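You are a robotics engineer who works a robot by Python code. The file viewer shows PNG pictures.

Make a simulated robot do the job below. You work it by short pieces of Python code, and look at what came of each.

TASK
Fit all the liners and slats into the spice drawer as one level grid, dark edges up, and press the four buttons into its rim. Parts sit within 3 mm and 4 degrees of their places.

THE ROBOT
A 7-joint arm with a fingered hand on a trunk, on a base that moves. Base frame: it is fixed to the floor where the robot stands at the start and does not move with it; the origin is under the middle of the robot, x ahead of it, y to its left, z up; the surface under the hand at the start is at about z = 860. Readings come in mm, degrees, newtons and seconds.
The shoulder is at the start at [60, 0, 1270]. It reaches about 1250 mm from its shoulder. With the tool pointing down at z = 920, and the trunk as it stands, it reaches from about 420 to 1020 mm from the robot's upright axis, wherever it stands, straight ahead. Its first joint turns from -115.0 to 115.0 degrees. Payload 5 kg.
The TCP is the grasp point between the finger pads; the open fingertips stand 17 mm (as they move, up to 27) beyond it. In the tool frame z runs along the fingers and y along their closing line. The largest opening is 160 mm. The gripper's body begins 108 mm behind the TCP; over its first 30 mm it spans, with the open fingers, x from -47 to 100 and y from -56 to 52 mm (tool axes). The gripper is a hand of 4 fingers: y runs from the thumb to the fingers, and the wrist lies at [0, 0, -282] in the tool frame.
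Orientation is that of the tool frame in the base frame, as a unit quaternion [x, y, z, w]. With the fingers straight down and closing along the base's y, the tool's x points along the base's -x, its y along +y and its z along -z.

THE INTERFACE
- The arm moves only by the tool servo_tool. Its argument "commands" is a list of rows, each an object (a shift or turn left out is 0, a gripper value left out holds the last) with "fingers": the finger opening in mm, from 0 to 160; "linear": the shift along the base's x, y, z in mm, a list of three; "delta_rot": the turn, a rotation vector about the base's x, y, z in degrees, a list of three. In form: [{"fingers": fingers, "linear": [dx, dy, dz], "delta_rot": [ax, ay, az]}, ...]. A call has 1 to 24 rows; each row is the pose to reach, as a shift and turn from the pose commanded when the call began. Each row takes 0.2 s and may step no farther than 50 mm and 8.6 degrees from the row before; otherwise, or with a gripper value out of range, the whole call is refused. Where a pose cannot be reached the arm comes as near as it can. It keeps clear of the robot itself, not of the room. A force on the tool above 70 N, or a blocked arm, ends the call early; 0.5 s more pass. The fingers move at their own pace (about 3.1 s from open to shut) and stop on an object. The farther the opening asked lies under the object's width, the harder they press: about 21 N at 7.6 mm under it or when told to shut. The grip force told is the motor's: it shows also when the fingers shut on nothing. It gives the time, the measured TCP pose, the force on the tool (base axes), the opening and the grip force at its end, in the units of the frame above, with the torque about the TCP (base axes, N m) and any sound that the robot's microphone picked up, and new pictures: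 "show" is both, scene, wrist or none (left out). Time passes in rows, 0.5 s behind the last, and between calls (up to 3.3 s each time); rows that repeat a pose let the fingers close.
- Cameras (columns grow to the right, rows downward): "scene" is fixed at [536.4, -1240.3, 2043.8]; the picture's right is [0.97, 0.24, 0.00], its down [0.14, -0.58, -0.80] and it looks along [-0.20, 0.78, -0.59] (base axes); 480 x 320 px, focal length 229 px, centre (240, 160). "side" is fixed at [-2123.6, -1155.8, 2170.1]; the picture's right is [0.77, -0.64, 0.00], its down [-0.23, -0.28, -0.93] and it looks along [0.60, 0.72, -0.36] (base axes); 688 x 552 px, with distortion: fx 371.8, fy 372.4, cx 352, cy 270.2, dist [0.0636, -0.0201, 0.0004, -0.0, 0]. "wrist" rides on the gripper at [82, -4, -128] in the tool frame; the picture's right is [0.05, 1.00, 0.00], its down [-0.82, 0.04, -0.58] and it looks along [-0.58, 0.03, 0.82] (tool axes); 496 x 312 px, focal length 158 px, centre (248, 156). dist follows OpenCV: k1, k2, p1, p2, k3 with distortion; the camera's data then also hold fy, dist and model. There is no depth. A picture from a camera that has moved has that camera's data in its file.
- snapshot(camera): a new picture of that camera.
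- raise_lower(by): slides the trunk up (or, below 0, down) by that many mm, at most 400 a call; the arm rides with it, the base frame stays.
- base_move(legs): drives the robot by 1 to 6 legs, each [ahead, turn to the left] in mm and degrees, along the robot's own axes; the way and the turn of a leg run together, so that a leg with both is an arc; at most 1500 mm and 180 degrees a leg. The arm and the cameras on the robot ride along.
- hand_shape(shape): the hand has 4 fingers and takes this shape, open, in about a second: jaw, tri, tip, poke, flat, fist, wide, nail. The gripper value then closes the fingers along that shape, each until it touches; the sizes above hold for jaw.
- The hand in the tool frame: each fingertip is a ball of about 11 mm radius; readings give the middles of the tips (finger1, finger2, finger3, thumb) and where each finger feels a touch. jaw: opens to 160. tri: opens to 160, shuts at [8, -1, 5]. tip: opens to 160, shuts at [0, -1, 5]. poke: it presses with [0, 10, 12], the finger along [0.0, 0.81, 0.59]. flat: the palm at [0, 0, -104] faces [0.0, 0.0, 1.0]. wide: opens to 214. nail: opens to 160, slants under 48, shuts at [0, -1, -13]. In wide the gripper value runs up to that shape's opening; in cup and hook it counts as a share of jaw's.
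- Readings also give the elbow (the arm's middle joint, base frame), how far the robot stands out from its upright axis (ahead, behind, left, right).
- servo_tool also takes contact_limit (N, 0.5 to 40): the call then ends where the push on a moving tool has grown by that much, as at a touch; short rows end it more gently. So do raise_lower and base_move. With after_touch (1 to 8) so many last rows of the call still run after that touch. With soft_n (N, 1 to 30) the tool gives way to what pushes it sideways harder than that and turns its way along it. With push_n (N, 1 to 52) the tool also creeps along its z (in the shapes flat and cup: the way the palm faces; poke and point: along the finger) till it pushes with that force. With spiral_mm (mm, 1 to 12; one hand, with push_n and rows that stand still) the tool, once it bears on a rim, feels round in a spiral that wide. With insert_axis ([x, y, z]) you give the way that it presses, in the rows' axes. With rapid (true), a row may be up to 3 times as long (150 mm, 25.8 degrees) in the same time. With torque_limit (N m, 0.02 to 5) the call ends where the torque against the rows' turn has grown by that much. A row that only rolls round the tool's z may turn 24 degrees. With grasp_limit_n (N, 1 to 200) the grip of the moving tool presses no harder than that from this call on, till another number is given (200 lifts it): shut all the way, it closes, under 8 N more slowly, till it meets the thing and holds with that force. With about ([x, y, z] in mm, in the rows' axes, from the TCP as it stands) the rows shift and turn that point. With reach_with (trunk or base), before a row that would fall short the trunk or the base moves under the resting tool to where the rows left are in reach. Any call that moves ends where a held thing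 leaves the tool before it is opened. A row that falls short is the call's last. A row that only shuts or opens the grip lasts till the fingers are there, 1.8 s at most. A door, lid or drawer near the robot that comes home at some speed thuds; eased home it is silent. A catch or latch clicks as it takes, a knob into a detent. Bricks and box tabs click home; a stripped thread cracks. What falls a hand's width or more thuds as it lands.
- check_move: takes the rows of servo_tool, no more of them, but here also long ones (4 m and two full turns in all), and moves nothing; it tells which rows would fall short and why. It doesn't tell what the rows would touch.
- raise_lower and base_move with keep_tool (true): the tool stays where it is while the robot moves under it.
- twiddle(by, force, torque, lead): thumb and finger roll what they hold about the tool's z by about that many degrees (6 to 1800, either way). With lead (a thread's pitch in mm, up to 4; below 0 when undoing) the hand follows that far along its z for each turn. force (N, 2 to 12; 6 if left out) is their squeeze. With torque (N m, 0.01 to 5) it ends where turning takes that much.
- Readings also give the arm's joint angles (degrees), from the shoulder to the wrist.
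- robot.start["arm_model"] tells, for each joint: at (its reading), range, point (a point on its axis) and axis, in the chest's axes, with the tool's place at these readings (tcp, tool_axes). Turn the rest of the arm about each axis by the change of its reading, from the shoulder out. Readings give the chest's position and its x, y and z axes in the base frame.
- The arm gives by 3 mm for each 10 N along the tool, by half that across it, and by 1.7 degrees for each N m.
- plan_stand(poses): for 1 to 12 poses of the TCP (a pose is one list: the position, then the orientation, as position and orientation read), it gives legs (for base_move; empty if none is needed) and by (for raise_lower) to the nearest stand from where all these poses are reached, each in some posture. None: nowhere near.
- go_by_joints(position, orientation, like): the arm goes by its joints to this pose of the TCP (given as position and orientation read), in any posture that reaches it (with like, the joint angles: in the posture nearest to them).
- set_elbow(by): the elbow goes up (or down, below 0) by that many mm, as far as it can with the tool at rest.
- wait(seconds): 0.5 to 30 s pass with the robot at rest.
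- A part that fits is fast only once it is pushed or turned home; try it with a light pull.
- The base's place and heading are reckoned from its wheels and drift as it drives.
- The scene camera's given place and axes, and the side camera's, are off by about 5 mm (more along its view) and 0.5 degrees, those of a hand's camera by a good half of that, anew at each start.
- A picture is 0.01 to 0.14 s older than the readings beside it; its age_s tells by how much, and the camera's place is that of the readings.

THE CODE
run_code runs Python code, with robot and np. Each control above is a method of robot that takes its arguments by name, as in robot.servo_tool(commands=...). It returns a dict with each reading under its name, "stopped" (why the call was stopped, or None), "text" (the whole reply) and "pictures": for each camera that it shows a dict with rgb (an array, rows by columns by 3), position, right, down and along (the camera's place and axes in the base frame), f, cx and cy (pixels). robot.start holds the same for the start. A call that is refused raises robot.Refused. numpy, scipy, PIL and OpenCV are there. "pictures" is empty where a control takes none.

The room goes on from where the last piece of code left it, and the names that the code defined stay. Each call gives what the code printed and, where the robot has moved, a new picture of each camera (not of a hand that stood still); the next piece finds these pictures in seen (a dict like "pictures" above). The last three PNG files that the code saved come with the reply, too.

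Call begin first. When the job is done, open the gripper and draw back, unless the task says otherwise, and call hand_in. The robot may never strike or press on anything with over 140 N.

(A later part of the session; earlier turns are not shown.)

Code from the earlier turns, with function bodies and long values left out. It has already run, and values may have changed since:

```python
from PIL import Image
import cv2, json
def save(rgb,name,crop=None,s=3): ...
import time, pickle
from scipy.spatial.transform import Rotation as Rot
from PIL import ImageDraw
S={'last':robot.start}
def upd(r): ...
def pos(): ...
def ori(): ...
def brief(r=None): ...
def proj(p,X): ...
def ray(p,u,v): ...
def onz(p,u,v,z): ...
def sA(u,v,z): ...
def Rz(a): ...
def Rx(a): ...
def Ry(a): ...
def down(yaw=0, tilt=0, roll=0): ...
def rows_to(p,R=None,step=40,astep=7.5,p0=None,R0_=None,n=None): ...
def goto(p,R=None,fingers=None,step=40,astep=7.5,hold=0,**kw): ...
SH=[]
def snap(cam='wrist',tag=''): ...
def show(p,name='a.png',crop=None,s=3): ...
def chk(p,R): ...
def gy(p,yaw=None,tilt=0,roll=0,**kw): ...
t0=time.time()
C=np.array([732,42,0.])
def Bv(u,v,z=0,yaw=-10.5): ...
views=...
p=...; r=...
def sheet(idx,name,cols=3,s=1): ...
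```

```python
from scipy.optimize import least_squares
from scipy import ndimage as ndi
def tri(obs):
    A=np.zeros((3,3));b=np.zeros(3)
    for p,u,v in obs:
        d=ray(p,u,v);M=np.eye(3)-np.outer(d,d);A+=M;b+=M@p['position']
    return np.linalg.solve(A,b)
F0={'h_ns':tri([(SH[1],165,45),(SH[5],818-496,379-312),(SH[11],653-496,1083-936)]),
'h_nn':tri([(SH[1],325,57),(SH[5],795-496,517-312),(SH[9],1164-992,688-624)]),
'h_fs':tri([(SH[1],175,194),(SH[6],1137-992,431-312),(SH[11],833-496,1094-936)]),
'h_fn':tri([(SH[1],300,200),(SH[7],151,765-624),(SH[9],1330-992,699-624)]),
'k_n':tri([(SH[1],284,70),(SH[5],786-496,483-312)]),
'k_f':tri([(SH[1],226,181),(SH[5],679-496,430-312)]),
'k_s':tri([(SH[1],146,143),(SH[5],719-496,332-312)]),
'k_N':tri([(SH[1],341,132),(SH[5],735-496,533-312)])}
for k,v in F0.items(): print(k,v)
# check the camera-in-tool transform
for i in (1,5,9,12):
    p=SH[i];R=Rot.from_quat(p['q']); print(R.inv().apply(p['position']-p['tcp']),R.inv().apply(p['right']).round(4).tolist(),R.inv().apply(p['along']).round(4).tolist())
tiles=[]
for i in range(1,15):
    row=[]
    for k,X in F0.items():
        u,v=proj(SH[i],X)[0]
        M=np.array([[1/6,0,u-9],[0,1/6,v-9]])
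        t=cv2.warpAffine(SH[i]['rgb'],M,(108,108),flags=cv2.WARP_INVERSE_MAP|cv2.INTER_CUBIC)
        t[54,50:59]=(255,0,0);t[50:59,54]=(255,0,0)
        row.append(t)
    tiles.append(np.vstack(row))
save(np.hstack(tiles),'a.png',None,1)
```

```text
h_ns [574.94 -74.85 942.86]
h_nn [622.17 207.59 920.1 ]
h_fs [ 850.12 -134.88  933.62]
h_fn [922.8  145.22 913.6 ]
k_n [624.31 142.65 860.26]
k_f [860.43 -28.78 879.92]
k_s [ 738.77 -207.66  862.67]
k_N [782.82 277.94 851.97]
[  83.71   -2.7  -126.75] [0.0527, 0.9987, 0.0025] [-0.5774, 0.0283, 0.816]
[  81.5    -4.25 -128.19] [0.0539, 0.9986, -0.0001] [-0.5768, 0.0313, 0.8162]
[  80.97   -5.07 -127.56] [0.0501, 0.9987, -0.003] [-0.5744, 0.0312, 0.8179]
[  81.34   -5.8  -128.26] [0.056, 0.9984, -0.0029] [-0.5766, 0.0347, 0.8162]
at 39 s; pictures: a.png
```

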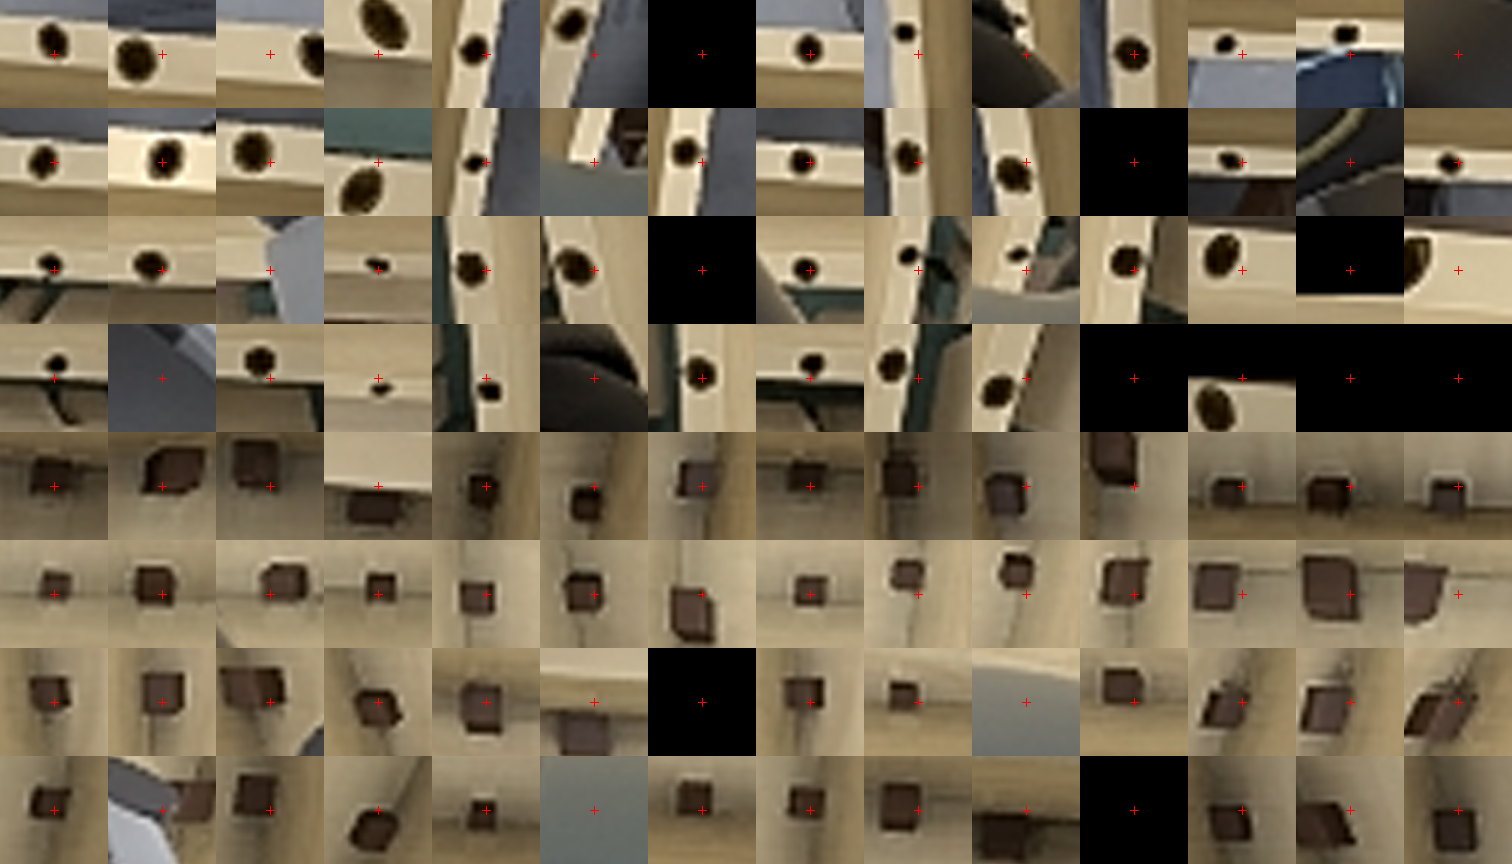

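```python
def blob(rgb,u,v,rad=8,frac=0.5):
    g=rgb.astype(float).mean(2)
    x0,y0=int(round(u))-rad-3,int(round(v))-rad-3
    n=2*(rad+3)+1
    H,W=g.shape
    gp=np.pad(g,30,mode='edge')
    if not(0<=u<W and 0<=v<H): return None
    t=gp[y0+30:y0+30+n,x0+30:x0+30+n]
    tu=cv2.resize(t,None,fx=4,fy=4,interpolation=cv2.INTER_CUBIC)
    hi=np.percentile(t,70);lo=np.percentile(t,2)
    m=tu<lo+(hi-lo)*frac
    lab,k=ndi.label(m)
    best=None
    for j in range(1,k+1):
        ys,xs=np.nonzero(lab==j)
        if xs.min()==0 or ys.min()==0 or xs.max()==4*n-1 or ys.max()==4*n-1 or len(xs)<40: continue
        c=np.array([x0+(xs.mean()+.5)/4-.5,y0+(ys.mean()+.5)/4-.5])
        d=np.hypot(*(c-[u,v]))
        if d<rad and (best is None or d<best[0]): best=(d,c,len(xs)/16)
    return best
names=list(F0)
bad={(3,'h_ns'),(6,'h_ns_'),(10,'h_ns'),(14,'h_ns'),(6,'h_nn'),(13,'h_nn'),(3,'h_fs'),(14,'h_fs'),(2,'h_fn'),(6,'h_fn'),(4,'k_n'),(11,'k_n'),(14,'k_f'),(6,'k_s'),(10,'k_s'),(2,'k_N'),(6,'k_N'),(10,'k_N')}
OB=[]
for i in range(1,15):
    for k in names:
        if (i,k) in bad: continue
        u,v=proj(SH[i],F0[k])[0]
        b=blob(SH[i]['rgb'],u,v,frac=0.45 if k[0]=='h' else 0.5)
        if b: OB.append((i,k,b[1]))
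print(len(OB))
def camR(p): return np.stack([p['right'],p['down'],p['along']],1)
def orth(M):
    U,_,Vt=np.linalg.svd(M);return U@Vt
# nominal camera in tool
Tt=np.mean([Rot.from_quat(p['q']).inv().apply(p['position']-p['tcp']) for p in SH],0)
Rt=orth(np.mean([Rot.from_quat(p['q']).inv().as_matrix()@camR(p) for p in SH],0))
print(Tt,Rt)
def ba(src,free,usek=True):
    def unpack(x):
        return x[:3],x[3:6],x[6:10],x[10:34].reshape(8,3),x[34:].reshape(-1,6)
    def res(x):
        dt,dr,intr,X,dv=unpack(x);out=[]
        for i,k,uv in OB:
            p=SH[i]
            if src=='cam': Rc=orth(camR(p));c=p['position']
            else:
                R=Rot.from_quat(p['q']).as_matrix();Rc=R@Rt;c=p['tcp']+R@Tt
            c=c+Rc@dt;Rc=Rc@Rot.from_rotvec(np.radians(dr)).as_matrix()
            if free: c=c+dv[i-1,:3];Rc=Rot.from_rotvec(np.radians(dv[i-1,3:])).as_matrix()@Rc
            Y=Rc.T@(X[names.index(k)]-c);xy=Y[:2]/Y[2]
            xy=xy*(1+intr[1]*(xy@xy))
            e=(158.2+intr[0])*xy+[248-.5+intr[2],156-.5+intr[3]]-uv
            out+=list(e/(0.2 if k[0]=='h' else 0.5))
        out+=list(dt/3)+list(dr/0.3)+list(intr/np.array([.3,.01,.5,.5]))
        if free: out+=list((dv/np.array([.8,.8,.8,.15,.15,.15])).ravel())
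        return np.array(out)
    x0=np.r_[np.zeros(10),np.array([F0[k] for k in names]).ravel(),np.zeros(14*6 if free else 0)]
    s=least_squares(res,x0,loss='soft_l1')
    dt,dr,intr,X,dv=unpack(s.x)
    print(src,free,'cost',s.cost,'dt',dt,'dr',dr,'intr',intr.round(4).tolist());print(X)
    if free: print(dv.std(0))
    e=res(s.x)[:2*len(OB)].reshape(-1,2)
    print('rms h',np.sqrt(np.mean([(e[j]*.2)**2 for j,o in enumerate(OB) if o[1][0]=='h'])))
    return s
s1=ba('cam',False);s2=ba('tcp',False);s3=ba('cam',True);s4=ba('tcp',True)
```

```text
71
[  81.55   -4.01 -127.83] [[ 0.05 -0.82 -0.58]
 [ 1.    0.04  0.03]
 [-0.   -0.58  0.82]]
cam False cost 101.03293625103487 dt [ 2.77  1.72 -7.3 ] dr [-0.12  0.02 -0.26] intr [-0.0022, -0.0026, -0.1525, -0.0924]
[[ 569.26  -78.09  935.57]
 [ 624.54  204.89  934.12]
 [ 854.83 -135.34  935.61]
 [ 910.99  147.15  935.46]
 [ 626.33  135.43  886.  ]
 [ 864.96  -25.48  878.74]
 [ 739.27 -201.54  877.8 ]
 [ 779.07  273.52  871.81]]
rms h 0.6876840722776021
tcp False cost 91.15376331722803 dt [ 1.31  1.81 -3.39] dr [ 0.1   0.18 -0.52] intr [0.3723, -0.0021, -0.3859, -0.111]
[[ 570.69  -78.85  932.31]
 [ 624.93  202.73  931.99]
 [ 855.48 -134.75  931.39]
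 [ 910.12  146.72  931.69]
 [ 626.01  134.79  881.82]
 [ 864.5   -24.75  875.82]
 [ 740.52 -199.08  877.29]
 [ 777.36  271.66  870.22]]
rms h 0.6997466282749467
cam True cost 45.30804069797835 dt [ 2.25  1.4  -5.4 ] dr [-0.08  0.04 -0.26] intr [0.0569, -0.0023, -0.3426, -0.0342]
[[ 569.64  -77.95  934.24]
 [ 624.54  204.68  931.65]
 [ 855.19 -135.39  932.98]
 [ 911.26  147.22  932.95]
 [ 626.53  135.68  884.02]
 [ 864.9   -25.32  876.78]
 [ 739.31 -200.56  877.  ]
 [ 778.63  273.39  870.22]]
[0.33 0.28 0.45 0.05 0.06 0.07]
rms h 0.51005919481048
tcp True cost 44.68088681469877 dt [ 1.77  0.95 -3.41] dr [-0.05  0.1  -0.39] intr [0.0902, -0.0012, -0.3789, -0.0844]
[[ 570.68  -78.49  933.12]
 [ 624.66  203.39  930.72]
 [ 855.28 -135.04  931.52]
 [ 910.67  146.79  931.39]
 [ 627.3   133.36  885.09]
 [ 864.64  -25.19  875.86]
 [ 740.02 -199.73  876.83]
 [ 777.98  272.32  869.33]]
[0.3  0.3  0.37 0.05 0.03 0.11]
rms h 0.4897852081395765
at 39 s; pictures: none, as the robot has not moved
```

```python
poly=np.array([(205,460),(240,435),(300,405),(360,410),(382,450),(380,490),(420,565),(470,610),(545,720),(565,750),(690,705),(790,710),(930,742),(945,680),(1000,620),(1028,570),(1030,530),(1068,510),(1068,460),(1115,440),(1115,375),(1160,352),(1215,365),(1272,400),(1280,460),(1338,500),(1310,550),(1265,740),(1350,820),(1425,935),(100,935),(200,810),(270,770),(240,630),(213,580),(222,500)])/3
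MW=np.zeros((312,496),np.uint8);cv2.fillPoly(MW,[poly.round().astype(np.int32)],1);MW=cv2.dilate(MW,np.ones((7,7),np.uint8))
CAL=dict(dt=np.array([1.8,1.0,-3.4]),dr=np.array([-.05,.1,-.39]),f=158.2,c=np.array([247.5,155.5]),k=0.0)
def cam0(p,src='avg'):
    R=Rot.from_quat(p['q']).as_matrix()
    Ra,ca=R@Rt,p['tcp']+R@Tt
    Rb,cb=orth(camR(p)),p['position']
    if src=='tcp': return Ra,ca
    if src=='cam': return Rb,cb
    return orth(Ra+Rb),(ca+cb)/2
def cam(p,cal=None,dv=None,src='avg'):
    cal=cal or CAL
    key='c0'+src
    if key not in p: p[key]=cam0(p,src)
    Rc,c=p[key]
    c=c+Rc@cal['dt'];Rc=Rc@Rot.from_rotvec(np.radians(cal['dr'])).as_matrix()
    if dv is None: dv=p.get('dv')
    if dv is not None:
        c=c+dv[:3];Rc=Rot.from_rotvec(np.radians(dv[3:])).as_matrix()@Rc
    return Rc,c,cal
def pj(cm,X):
    Rc,c,cal=cm;Y=(np.atleast_2d(X)-c)@Rc
    z=np.where(Y[:,2:]>5,Y[:,2:],np.nan)
    xy=Y[:,:2]/z
    xy=xy*(1+cal['k']*(xy**2).sum(1,keepdims=True))
    return xy*cal['f']+cal['c']
def rays(cm,uv):
    Rc,c,cal=cm;xy=(np.atleast_2d(uv)-cal['c'])/cal['f']
    xy=xy/(1+cal['k']*(xy**2).sum(1,keepdims=True))
    return np.c_[xy,np.ones(len(xy))]@Rc.T
def gray(p):
    if 'g' not in p: p['g']=p['rgb'].astype(float).mean(2)
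    return p['g']
def find_edges(p,cm,segs,W=2.5,mask=None,ds=4.,ming=6,img=None):
    # segs: (A,B,pol,Xin) pol +1: brighter on the side of point offset Xin; returns list (segidx,s,uv,normal,strength)
    g=gray(p) if img is None else img;out=[]
    o=np.arange(-W-1,W+1.01,.25)
    for j,(A,B,pol,nin) in enumerate(segs):
        L=np.linalg.norm(B-A);n=max(2,int(L/ds));s=(np.arange(n)+.5)/n
        X=A+np.outer(s,B-A);uv=pj(cm,X);t=pj(cm,X+(B-A)/L)-uv
        t/=np.linalg.norm(t,axis=1,keepdims=True);nn=np.c_[-t[:,1],t[:,0]]
        sg=np.sign(((pj(cm,X+nin)-uv)*nn).sum(1));nn=nn*sg[:,None]
        ok=np.isfinite(uv).all(1)&np.isfinite(nn).all(1)&(uv[:,0]>4)&(uv[:,0]<491)&(uv[:,1]>4)&(uv[:,1]<307)
        if mask is not None:
            ii=np.nan_to_num(uv).round().astype(int);ok&=mask[ii[:,1].clip(0,311),ii[:,0].clip(0,495)]==0
        if not ok.any(): continue
        uv,nn,t,s=uv[ok],nn[ok],t[ok],s[ok]
        pr=0
        for a in (-1,0,1):
            Q=uv[:,None]+nn[:,None]*o[None,:,None]+a*t[:,None]
            pr=pr+ndi.map_coordinates(g,[Q[...,1],Q[...,0]],order=1,mode='nearest')/3
        d=ndi.gaussian_filter1d(pr,2,axis=1,order=1)*4
        d=d*pol if pol else np.abs(d)
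        dd=d[:,4:-4];m=dd.argmax(1)
        for q in range(len(uv)):
            k=m[q]
            if k==0 or k==dd.shape[1]-1 or dd[q,k]<ming: continue
            a,b,c=dd[q,k-1:k+2];off=o[k+4]+.25*.5*(a-c)/(a-2*b+c)
            out.append((j,s[q],*(uv[q]+nn[q]*off),*nn[q],b))
    return np.array(out).reshape(-1,7)
def edge_res(cm,segs,E):
    A=np.array([s[0] for s in segs]);B=np.array([s[1] for s in segs])
    j=E[:,0].astype(int);X=A[j]+(B[j]-A[j])*E[:,1:2]
    return np.nan_to_num(((pj(cm,X)-E[:,2:4])*E[:,4:6]).sum(1))
def dsegs(d):
    cx,cy,yaw,a,b,t,z=d[:7];R=Rz(yaw).as_matrix();c=np.array([cx,cy,0])
    f=lambda u,v:c+R@np.array([u,v,z]);U=R[:,0];V=R[:,1]
    return [(f(-a,-b+5),f(-a,b-5),1,-U),(f(a,-b+5),f(a,b-5),1,U),(f(-a+5,-b),f(a-5,-b),1,-V),(f(-a+5,b),f(a-5,b),1,V),
            (f(-a-t,-b),f(-a-t,b),1,U),(f(a+t,-b),f(a+t,b),1,-U),(f(-a,-b-t),f(a,-b-t),1,V)]
def overlay(p,segs,name=None,s=3,crop=None,cm=None,col=(255,0,0),pts=None):
    cm=cm or cam(p)
    im=Image.fromarray(p['rgb']).resize((496*s,312*s),Image.BICUBIC);dr=ImageDraw.Draw(im)
    for sg in segs:
        X=sg[0]+np.outer(np.linspace(0,1,12),sg[1]-sg[0]);uv=(pj(cm,X)+.5)*s-.5
        uv=uv[np.isfinite(uv).all(1)]
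        if len(uv)>1: dr.line([tuple(x) for x in uv],fill=col,width=1)
    if pts is not None:
        for u,v in (pj(cm,pts)+.5)*s-.5:
            if np.isfinite(u): dr.line([u-4,v,u+4,v],fill=(0,255,0));dr.line([u,v-4,u,v+4],fill=(0,255,0))
    if crop: im=im.crop([c*s for c in crop])
    if name: im.save(name)
    return im
d0=np.array([740.3,34.2,-11.1,139,235,12,931.5])
overlay(SH[2],dsegs(d0),'a.png');overlay(SH[9],dsegs(d0),'b.png')
```

```text
at 39 s; pictures: a.png, b.png
```

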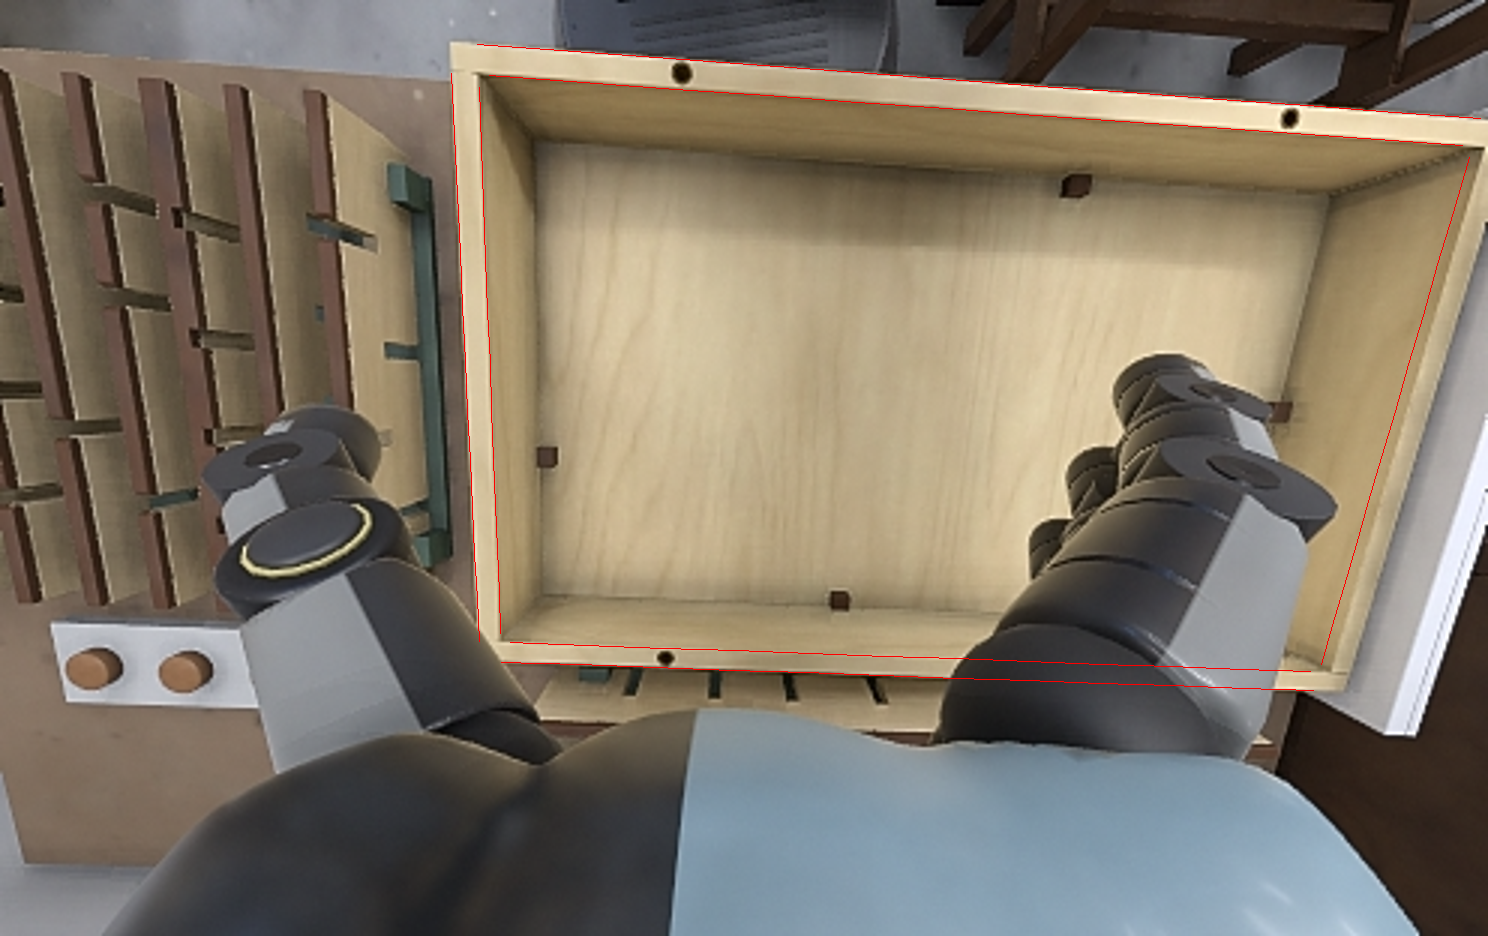

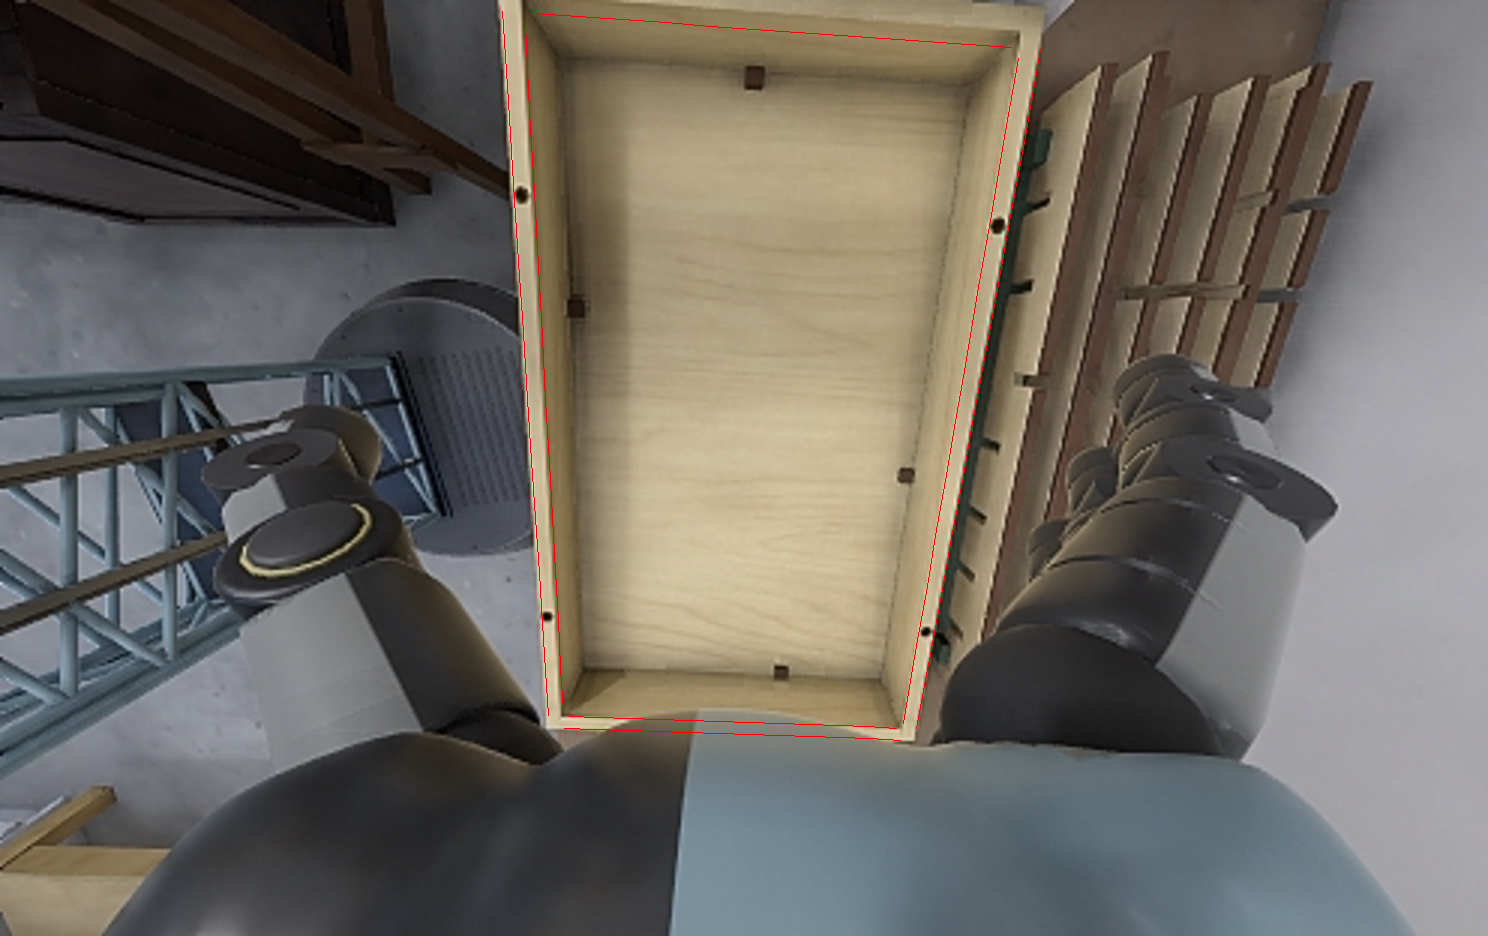

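```python
d0=np.array([740.6,35.5,-11.1,139,237,13,931.5])
HO=[o for o in OB if o[1][0]=='h'];hn=names[:4]
def ba2(src,idx,x0=None,its=(3,2,1.5),sp=.8,sr=.15,verbose=True):
    n=len(idx)
    if x0 is None: x0=np.r_[CAL['dt'],CAL['dr'],0,0,0,0,d0,np.array([[570.7,-78.5],[624.7,203.4],[855.3,-135],[910.7,146.8]]).ravel(),np.zeros(6*n)]
    def un(x):
        cal=dict(dt=x[:3],dr=x[3:6],f=158.2+x[6],k=x[7],c=np.array([247.5,155.5])+x[8:10])
        return cal,x[10:17],np.c_[x[17:25].reshape(4,2),np.full(4,x[16])],x[25:].reshape(-1,6)
    for W in its:
        cal,d,H,dv=un(x0)
        EE=[find_edges(SH[i],cam(SH[i],cal,dv[a],src),dsegs(d),W,MW) for a,i in enumerate(idx)]
        def res(x,parts=False):
            cal,d,H,dv=un(x);sg=dsegs(d);o1=[];o2=[]
            for a,i in enumerate(idx):
                cm=cam(SH[i],cal,dv[a],src);o1.append(edge_res(cm,sg,EE[a]))
                for ii,k,uv in HO:
                    if ii==i: o2.append(pj(cm,H[hn.index(k)])[0]-uv)
            if parts: return o1,o2
            return np.r_[np.concatenate(o1)/.4,np.concatenate(o2)/.15,x[:3]/3,x[3:6]/.3,x[6:10]/np.array([.1,.005,.3,.3]),(dv/np.array([sp]*3+[sr]*3)).ravel()]
        s=least_squares(res,x0,loss='soft_l1',x_scale='jac');x0=s.x
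    cal,d,H,dv=un(x0);o1,o2=res(x0,True)
    print(src,'cost',s.cost,{k:np.round(v,4) for k,v in cal.items()});print(d);print(H);print('dv std',dv.std(0))
    print('edge mad',np.median(np.abs(np.concatenate(o1))),'hole',np.abs(np.array(o2)).max(1).round(2))
    return cal,d,H,dv,x0
idx=list(range(1,15))
A1=ba2('cam',idx);A2=ba2('tcp',idx);A3=ba2('avg',idx);print(A3[3])
```

```text
cam cost 751.7620999912488 {'dt': array([ 2.63,  1.12, -3.35]), 'dr': array([ 0.  ,  0.12, -0.33]), 'f': np.float64(158.1929), 'k': np.float64(-0.0), 'c': array([247.54, 155.42])}
[739.94  38.56 -11.21 139.48 239.2   12.06 931.13]
[[ 568.63  -77.77  931.13]
 [ 624.46  204.14  931.13]
 [ 854.49 -134.51  931.13]
 [ 910.3   147.38  931.13]]
dv std [0.54 1.72 0.52 0.07 0.06 0.06]
edge mad 0.11444302207432222 hole [0.1  0.04 0.05 0.12 0.16 0.17 0.05 0.24 0.12 6.65 0.13 0.18 0.25 0.04 0.08 0.09 0.02 0.13 0.07 0.11 0.13 0.05 0.09 0.04 0.02 0.08 0.05 0.16 0.12 3.95 1.58
 3.7  0.02 0.08 0.07 0.07 0.05 0.11 0.04]
tcp cost 753.2378270437109 {'dt': array([ 2.4 ,  0.94, -2.05]), 'dr': array([ 0.02,  0.12, -0.31]), 'f': np.float64(158.1857), 'k': np.float64(0.0001), 'c': array([247.55, 155.43])}
[740.23  37.88 -11.23 139.11 238.57  12.02 930.72]
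[[ 569.32  -78.08  930.72]
 [ 625.12  203.09  930.72]
 [ 854.38 -134.8   930.72]
 [ 910.17  146.33  930.72]]
dv std [0.46 1.81 0.56 0.05 0.05 0.11]
edge mad 0.11494524322237419 hole [0.13 0.03 0.08 0.11 0.16 0.17 0.05 0.24 0.11 6.65 0.14 0.19 0.23 0.04 0.04 0.09 0.03 0.15 0.12 0.14 0.11 0.05 0.09 0.04 0.03 0.09 0.04 0.14 0.12 4.01 1.57
 3.76 0.03 0.07 0.08 0.05 0.07 0.08 0.05]
avg cost 747.8530777106722 {'dt': array([ 2.53,  1.06, -2.78]), 'dr': array([ 0.01,  0.12, -0.32]), 'f': np.float64(158.191), 'k': np.float64(0.0), 'c': array([247.55, 155.42])}
[740.1   38.22 -11.22 139.32 238.93  12.04 930.93]
[[ 568.95  -77.94  930.93]
 [ 624.78  203.65  930.93]
 [ 854.46 -134.69  930.93]
 [ 910.28  146.87  930.93]]
dv std [0.39 1.71 0.41 0.04 0.04 0.07]
edge mad 0.1145926971498769 hole [0.11 0.03 0.06 0.12 0.16 0.17 0.05 0.24 0.12 6.65 0.14 0.19 0.24 0.04 0.06 0.09 0.03 0.14 0.09 0.13 0.12 0.05 0.09 0.04 0.02 0.09 0.04 0.15 0.12 3.94 1.55
 3.69 0.02 0.08 0.08 0.06 0.06 0.09 0.05]
[[ 0.29  0.14  0.38  0.02  0.07  0.07]
 [-0.09  0.15  0.53  0.    0.06 -0.01]
 [ 0.17 -0.59 -0.06 -0.04  0.02  0.06]
 [-0.48 -0.35  0.07 -0.    0.06  0.01]
 [ 0.62 -0.05 -0.68  0.09  0.03  0.06]
 [ 0.02 -0.1   0.44  0.06  0.15 -0.07]
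 [-0.04  0.31  0.7   0.04  0.12  0.06]
 [-0.3   0.28 -0.49  0.    0.05  0.09]
 [ 0.38 -0.69 -0.26  0.02  0.06 -0.01]
 [ 0.82  6.44 -0.38 -0.04  0.02 -0.  ]
 [-0.42  0.14  0.09  0.02  0.03 -0.16]
 [-0.43  0.06 -0.48  0.01  0.01  0.03]
 [-0.03  0.03 -0.02  0.07  0.05 -0.13]
 [-0.28 -0.45  0.17 -0.01  0.01  0.01]]
at 39 s; pictures: none, as the robot has not moved
```

```python
idx=[i for i in range(1,15) if i!=10]
cal,d,H,dv,x0=A3
HO=[o for o in HO if o[0]!=10 and np.abs(pj(cam(SH[o[0]],cal,dv[o[0]-1]),H[hn.index(o[1])])[0]-o[2]).max()<1]
d0=d.copy()
A4=ba2('avg',idx,sp=.5,sr=.08);print(A4[3])
CAL=A4[0];DR=A4[1];HOLES=A4[2]
for a,i in enumerate(idx): SH[i]['dv']=A4[3][a]
YAW=DR[2];C=np.array([DR[0],DR[1],0.]);RD=Rz(YAW).as_matrix()
def W(u,v=None,z=None):
    X=np.array(u if v is None else [u,v,z],float);return X@RD.T+C
def D(X): return (np.array(X,float)-C)@RD
print(D(HOLES))
print('cam in tool',Tt+Rt@CAL['dt'])
def hit(p,u,v,axis,val,s=1):
    cm=cam(p);uv=(np.array([u,v])+.5)/s-.5;d=rays(cm,uv)[0]@RD;c=D(cm[1]);return c+d*(val-c[axis])/d[axis]
def rect(p,O,e1,e2,n1,n2,res=.25,cm=None):
    # resample picture on plane O+a*e1+b*e2 (drawer frame)
    a=np.arange(0,n1,res)+res/2;b=np.arange(0,n2,res)+res/2
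    X=np.array(O,float)+a[None,:,None]*np.array(e1,float)+b[:,None,None]*np.array(e2,float)
    uv=np.nan_to_num(pj(cm or cam(p),W(X.reshape(-1,3))),nan=-10).reshape(len(b),len(a),2).astype(np.float32)
    return cv2.remap(p['rgb'],uv[...,0],uv[...,1],cv2.INTER_CUBIC)
for (i,u,v) in [(2,537,142),(2,1330,195),(2,543,595)]: print(hit(SH[2],u,v,0,-139.3 if v<300 else 139.3,3))
print(hit(SH[9],585,668,1,-238.5,3),hit(SH[9],967,88,1,238.5,3))
```

```text
avg cost 565.9712140617162 {'dt': array([ 2.54,  1.78, -4.28]), 'dr': array([ 0.01,  0.12, -0.34]), 'f': np.float64(158.1744), 'k': np.float64(-0.0001), 'c': array([247.54, 155.56])}
[740.41  38.35 -11.21 139.67 239.58  12.07 931.79]
[[ 568.77  -78.24  931.79]
 [ 624.78  204.07  931.79]
 [ 855.06 -135.05  931.79]
 [ 910.91  147.24  931.79]]
dv std [0.25 0.22 0.35 0.03 0.03 0.07]
edge mad 0.11432665114868434 hole [0.06 0.01 0.06 0.07 0.09 0.22 0.06 0.18 0.08 0.13 0.21 0.26 0.03 0.01 0.06 0.04 0.1  0.05 0.09 0.07 0.02 0.1  0.04 0.03 0.04 0.03 0.12 0.07 0.07 0.07 0.06
 0.1  0.04 0.08 0.03]
[[ 0.24  0.18  0.47  0.03  0.04  0.05]
 [-0.11  0.01  0.42 -0.    0.06 -0.02]
 [ 0.21 -0.16 -0.13 -0.03  0.01  0.05]
 [-0.24 -0.18 -0.05 -0.    0.02 -0.  ]
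 [ 0.57 -0.11 -0.61  0.07 -0.01  0.05]
 [-0.12 -0.28  0.28  0.04  0.08 -0.07]
 [-0.08  0.49  0.62  0.05  0.07  0.04]
 [-0.29  0.28 -0.38  0.02  0.05  0.08]
 [ 0.36 -0.28 -0.21  0.01  0.01 -0.02]
 [-0.21  0.17 -0.04  0.02  0.02 -0.16]
 [-0.17  0.12 -0.36  0.01  0.02  0.02]
 [ 0.07  0.02 -0.06  0.05  0.03 -0.12]
 [-0.02 -0.17  0.15 -0.    0.01  0.  ]]
[[-145.71 -147.72  931.79]
 [-145.64  140.09  931.79]
 [ 146.16 -147.8   931.79]
 [ 146.08  139.95  931.79]]
cam in tool [  82.7    -1.53 -132.35]
[-139.3  -237.62  870.62]
[-139.3   238.21  872.81]
[ 139.3  -238.13  874.29]
[-137.28 -238.5   874.54] [138.04 238.5  870.77]
at 39 s; pictures: none, as the robot has not moved
```

```python
def gd(u,v,z,yaw=0,tilt=0,roll=0,**kw): return gy(W(u,v,z),YAW+yaw,tilt,roll,**kw)
print(D([[488,-532,915],[746,-581,915],[542,-255,915],[800,-288,915],[836,-518,865],[869,-338,865],[877,-231,915],[1037,-259,915],[967,238,915],[1127,233,915],[987,-662,860],[1170,298,860]]))
gd(0,-100,1080,-90,10)
i0=len(SH)
for u,v,z,yaw,tilt in [(0,-330,1010,-90,20),(0,-420,1000,-90,20),(0,-500,1000,-90,20),(0,-570,1000,-90,20),(-60,-500,990,0,25),(60,-500,990,0,25),(60,-400,990,0,25),(-60,-400,990,0,25),(0,-560,1000,90,20),(0,-480,1000,90,20),(0,-400,1000,90,20),(0,-320,1010,90,20)]:
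    r=gd(u,v,z,yaw,tilt,hold=2);p=snap(tag='A');print(len(SH)-1,D(pos()),r['joint angles'],r['stopped'])
sheet(range(i0,len(SH)),'a.png')
```

```text
[[-136.75 -608.53  915.  ]
 [ 125.86 -606.45  915.  ]
 [-137.61 -326.32  915.  ]
 [ 121.88 -308.54  915.  ]
 [ 201.9  -527.16  865.  ]
 [ 199.28 -344.18  865.  ]
 [ 186.33 -237.66  915.  ]
 [ 348.72 -234.03  915.  ]
 [ 183.46  239.89  915.  ]
 [ 341.38  266.08  915.  ]
 [ 378.01 -639.06  860.  ]
 [ 370.93  338.2   860.  ]]
15 [  -0.63 -330.27 1011.2 ] [50.9, 37.7, 15.8, 111.6, 12.6, 41.6, -36.4] None
16 [  -0.03 -419.76  998.9 ] [55.6, 41.9, 13.6, 104.2, 10.5, 46.4, -41.2] None
17 [  -0.95 -498.44 1001.1 ] [59.2, 45.2, 12.1, 96.5, 8.9, 52.1, -44.7] None
18 [   1.11 -572.14 1000.9 ] [61.9, 49.2, 10.8, 87.4, 7.4, 57.9, -47.8] None
19 [ -59.5  -499.33  987.5 ] [55.4, 47.7, 19.5, 97.3, -29.0, 63.7, -98.4] None
20 [  59.64 -501.72  991.7 ] [48.9, 56.7, 19.9, 76.8, -27.0, 75.1, -99.9] None
21 [  60.31 -398.62  987.7 ] [44.4, 53.6, 22.0, 84.9, -25.6, 71.5, -91.8] None
22 [ -62.08 -399.84  991.  ] [49.8, 43.9, 20.9, 105.4, -26.6, 59.9, -91.3] None
23 [   0.5  -560.84 1000.4 ] [63.1, 42.6, 28.3, 108.7, -64.4, 40.2, -158.2] None
24 [  -0.21 -479.02 1002.7 ] [57.8, 40.0, 29.2, 114.5, -65.8, 40.7, -148.6] None
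25 [   1.46 -400.5   996.4 ] [51.3, 38.9, 29.6, 118.1, -65.8, 41.2, -141.0] None
26 [   0.38 -322.01 1009.9 ] [45.4, 37.3, 32.0, 120.5, -63.4, 44.4, -134.2] None
at 61 s; pictures: scene, wrist, side, a.png
```

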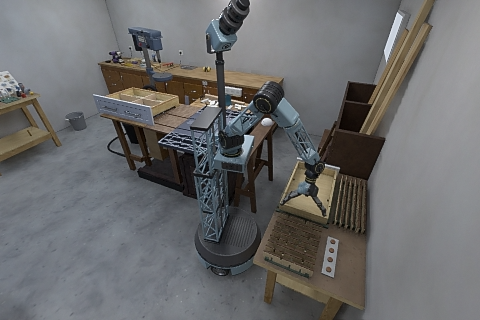

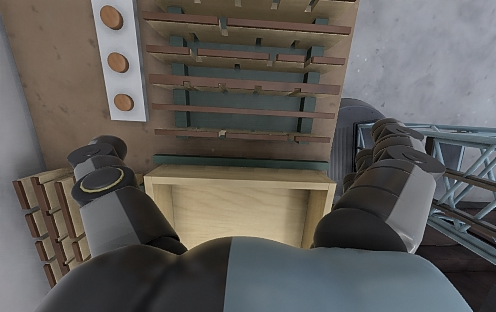

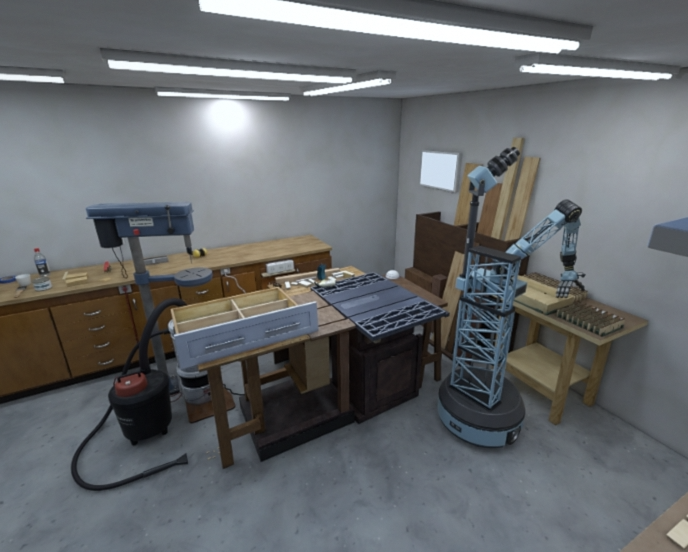

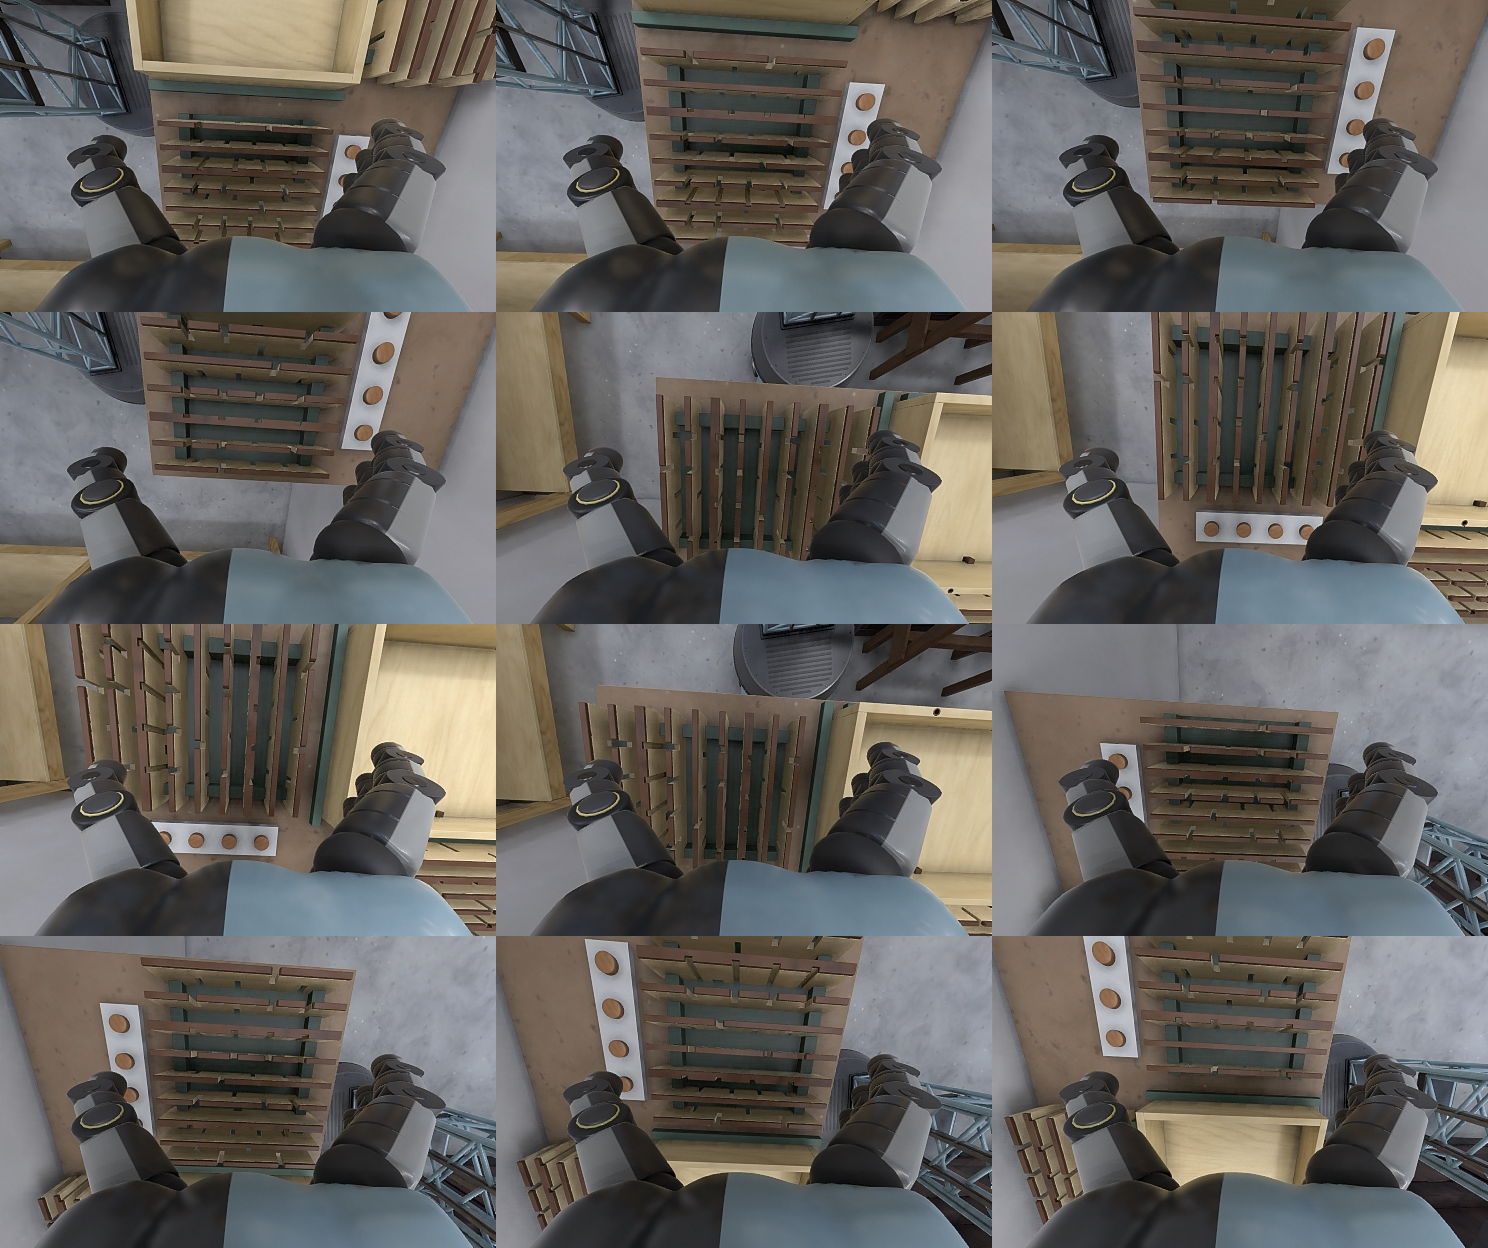

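```python
show(SH[21],'a.png',(60,0,360,240),5);show(SH[20],'b.png',(130,0,430,240),5);show(SH[17],'c.png',(120,0,420,240),5)
```

```text
at 61 s; pictures: a.png, b.png, c.png
```

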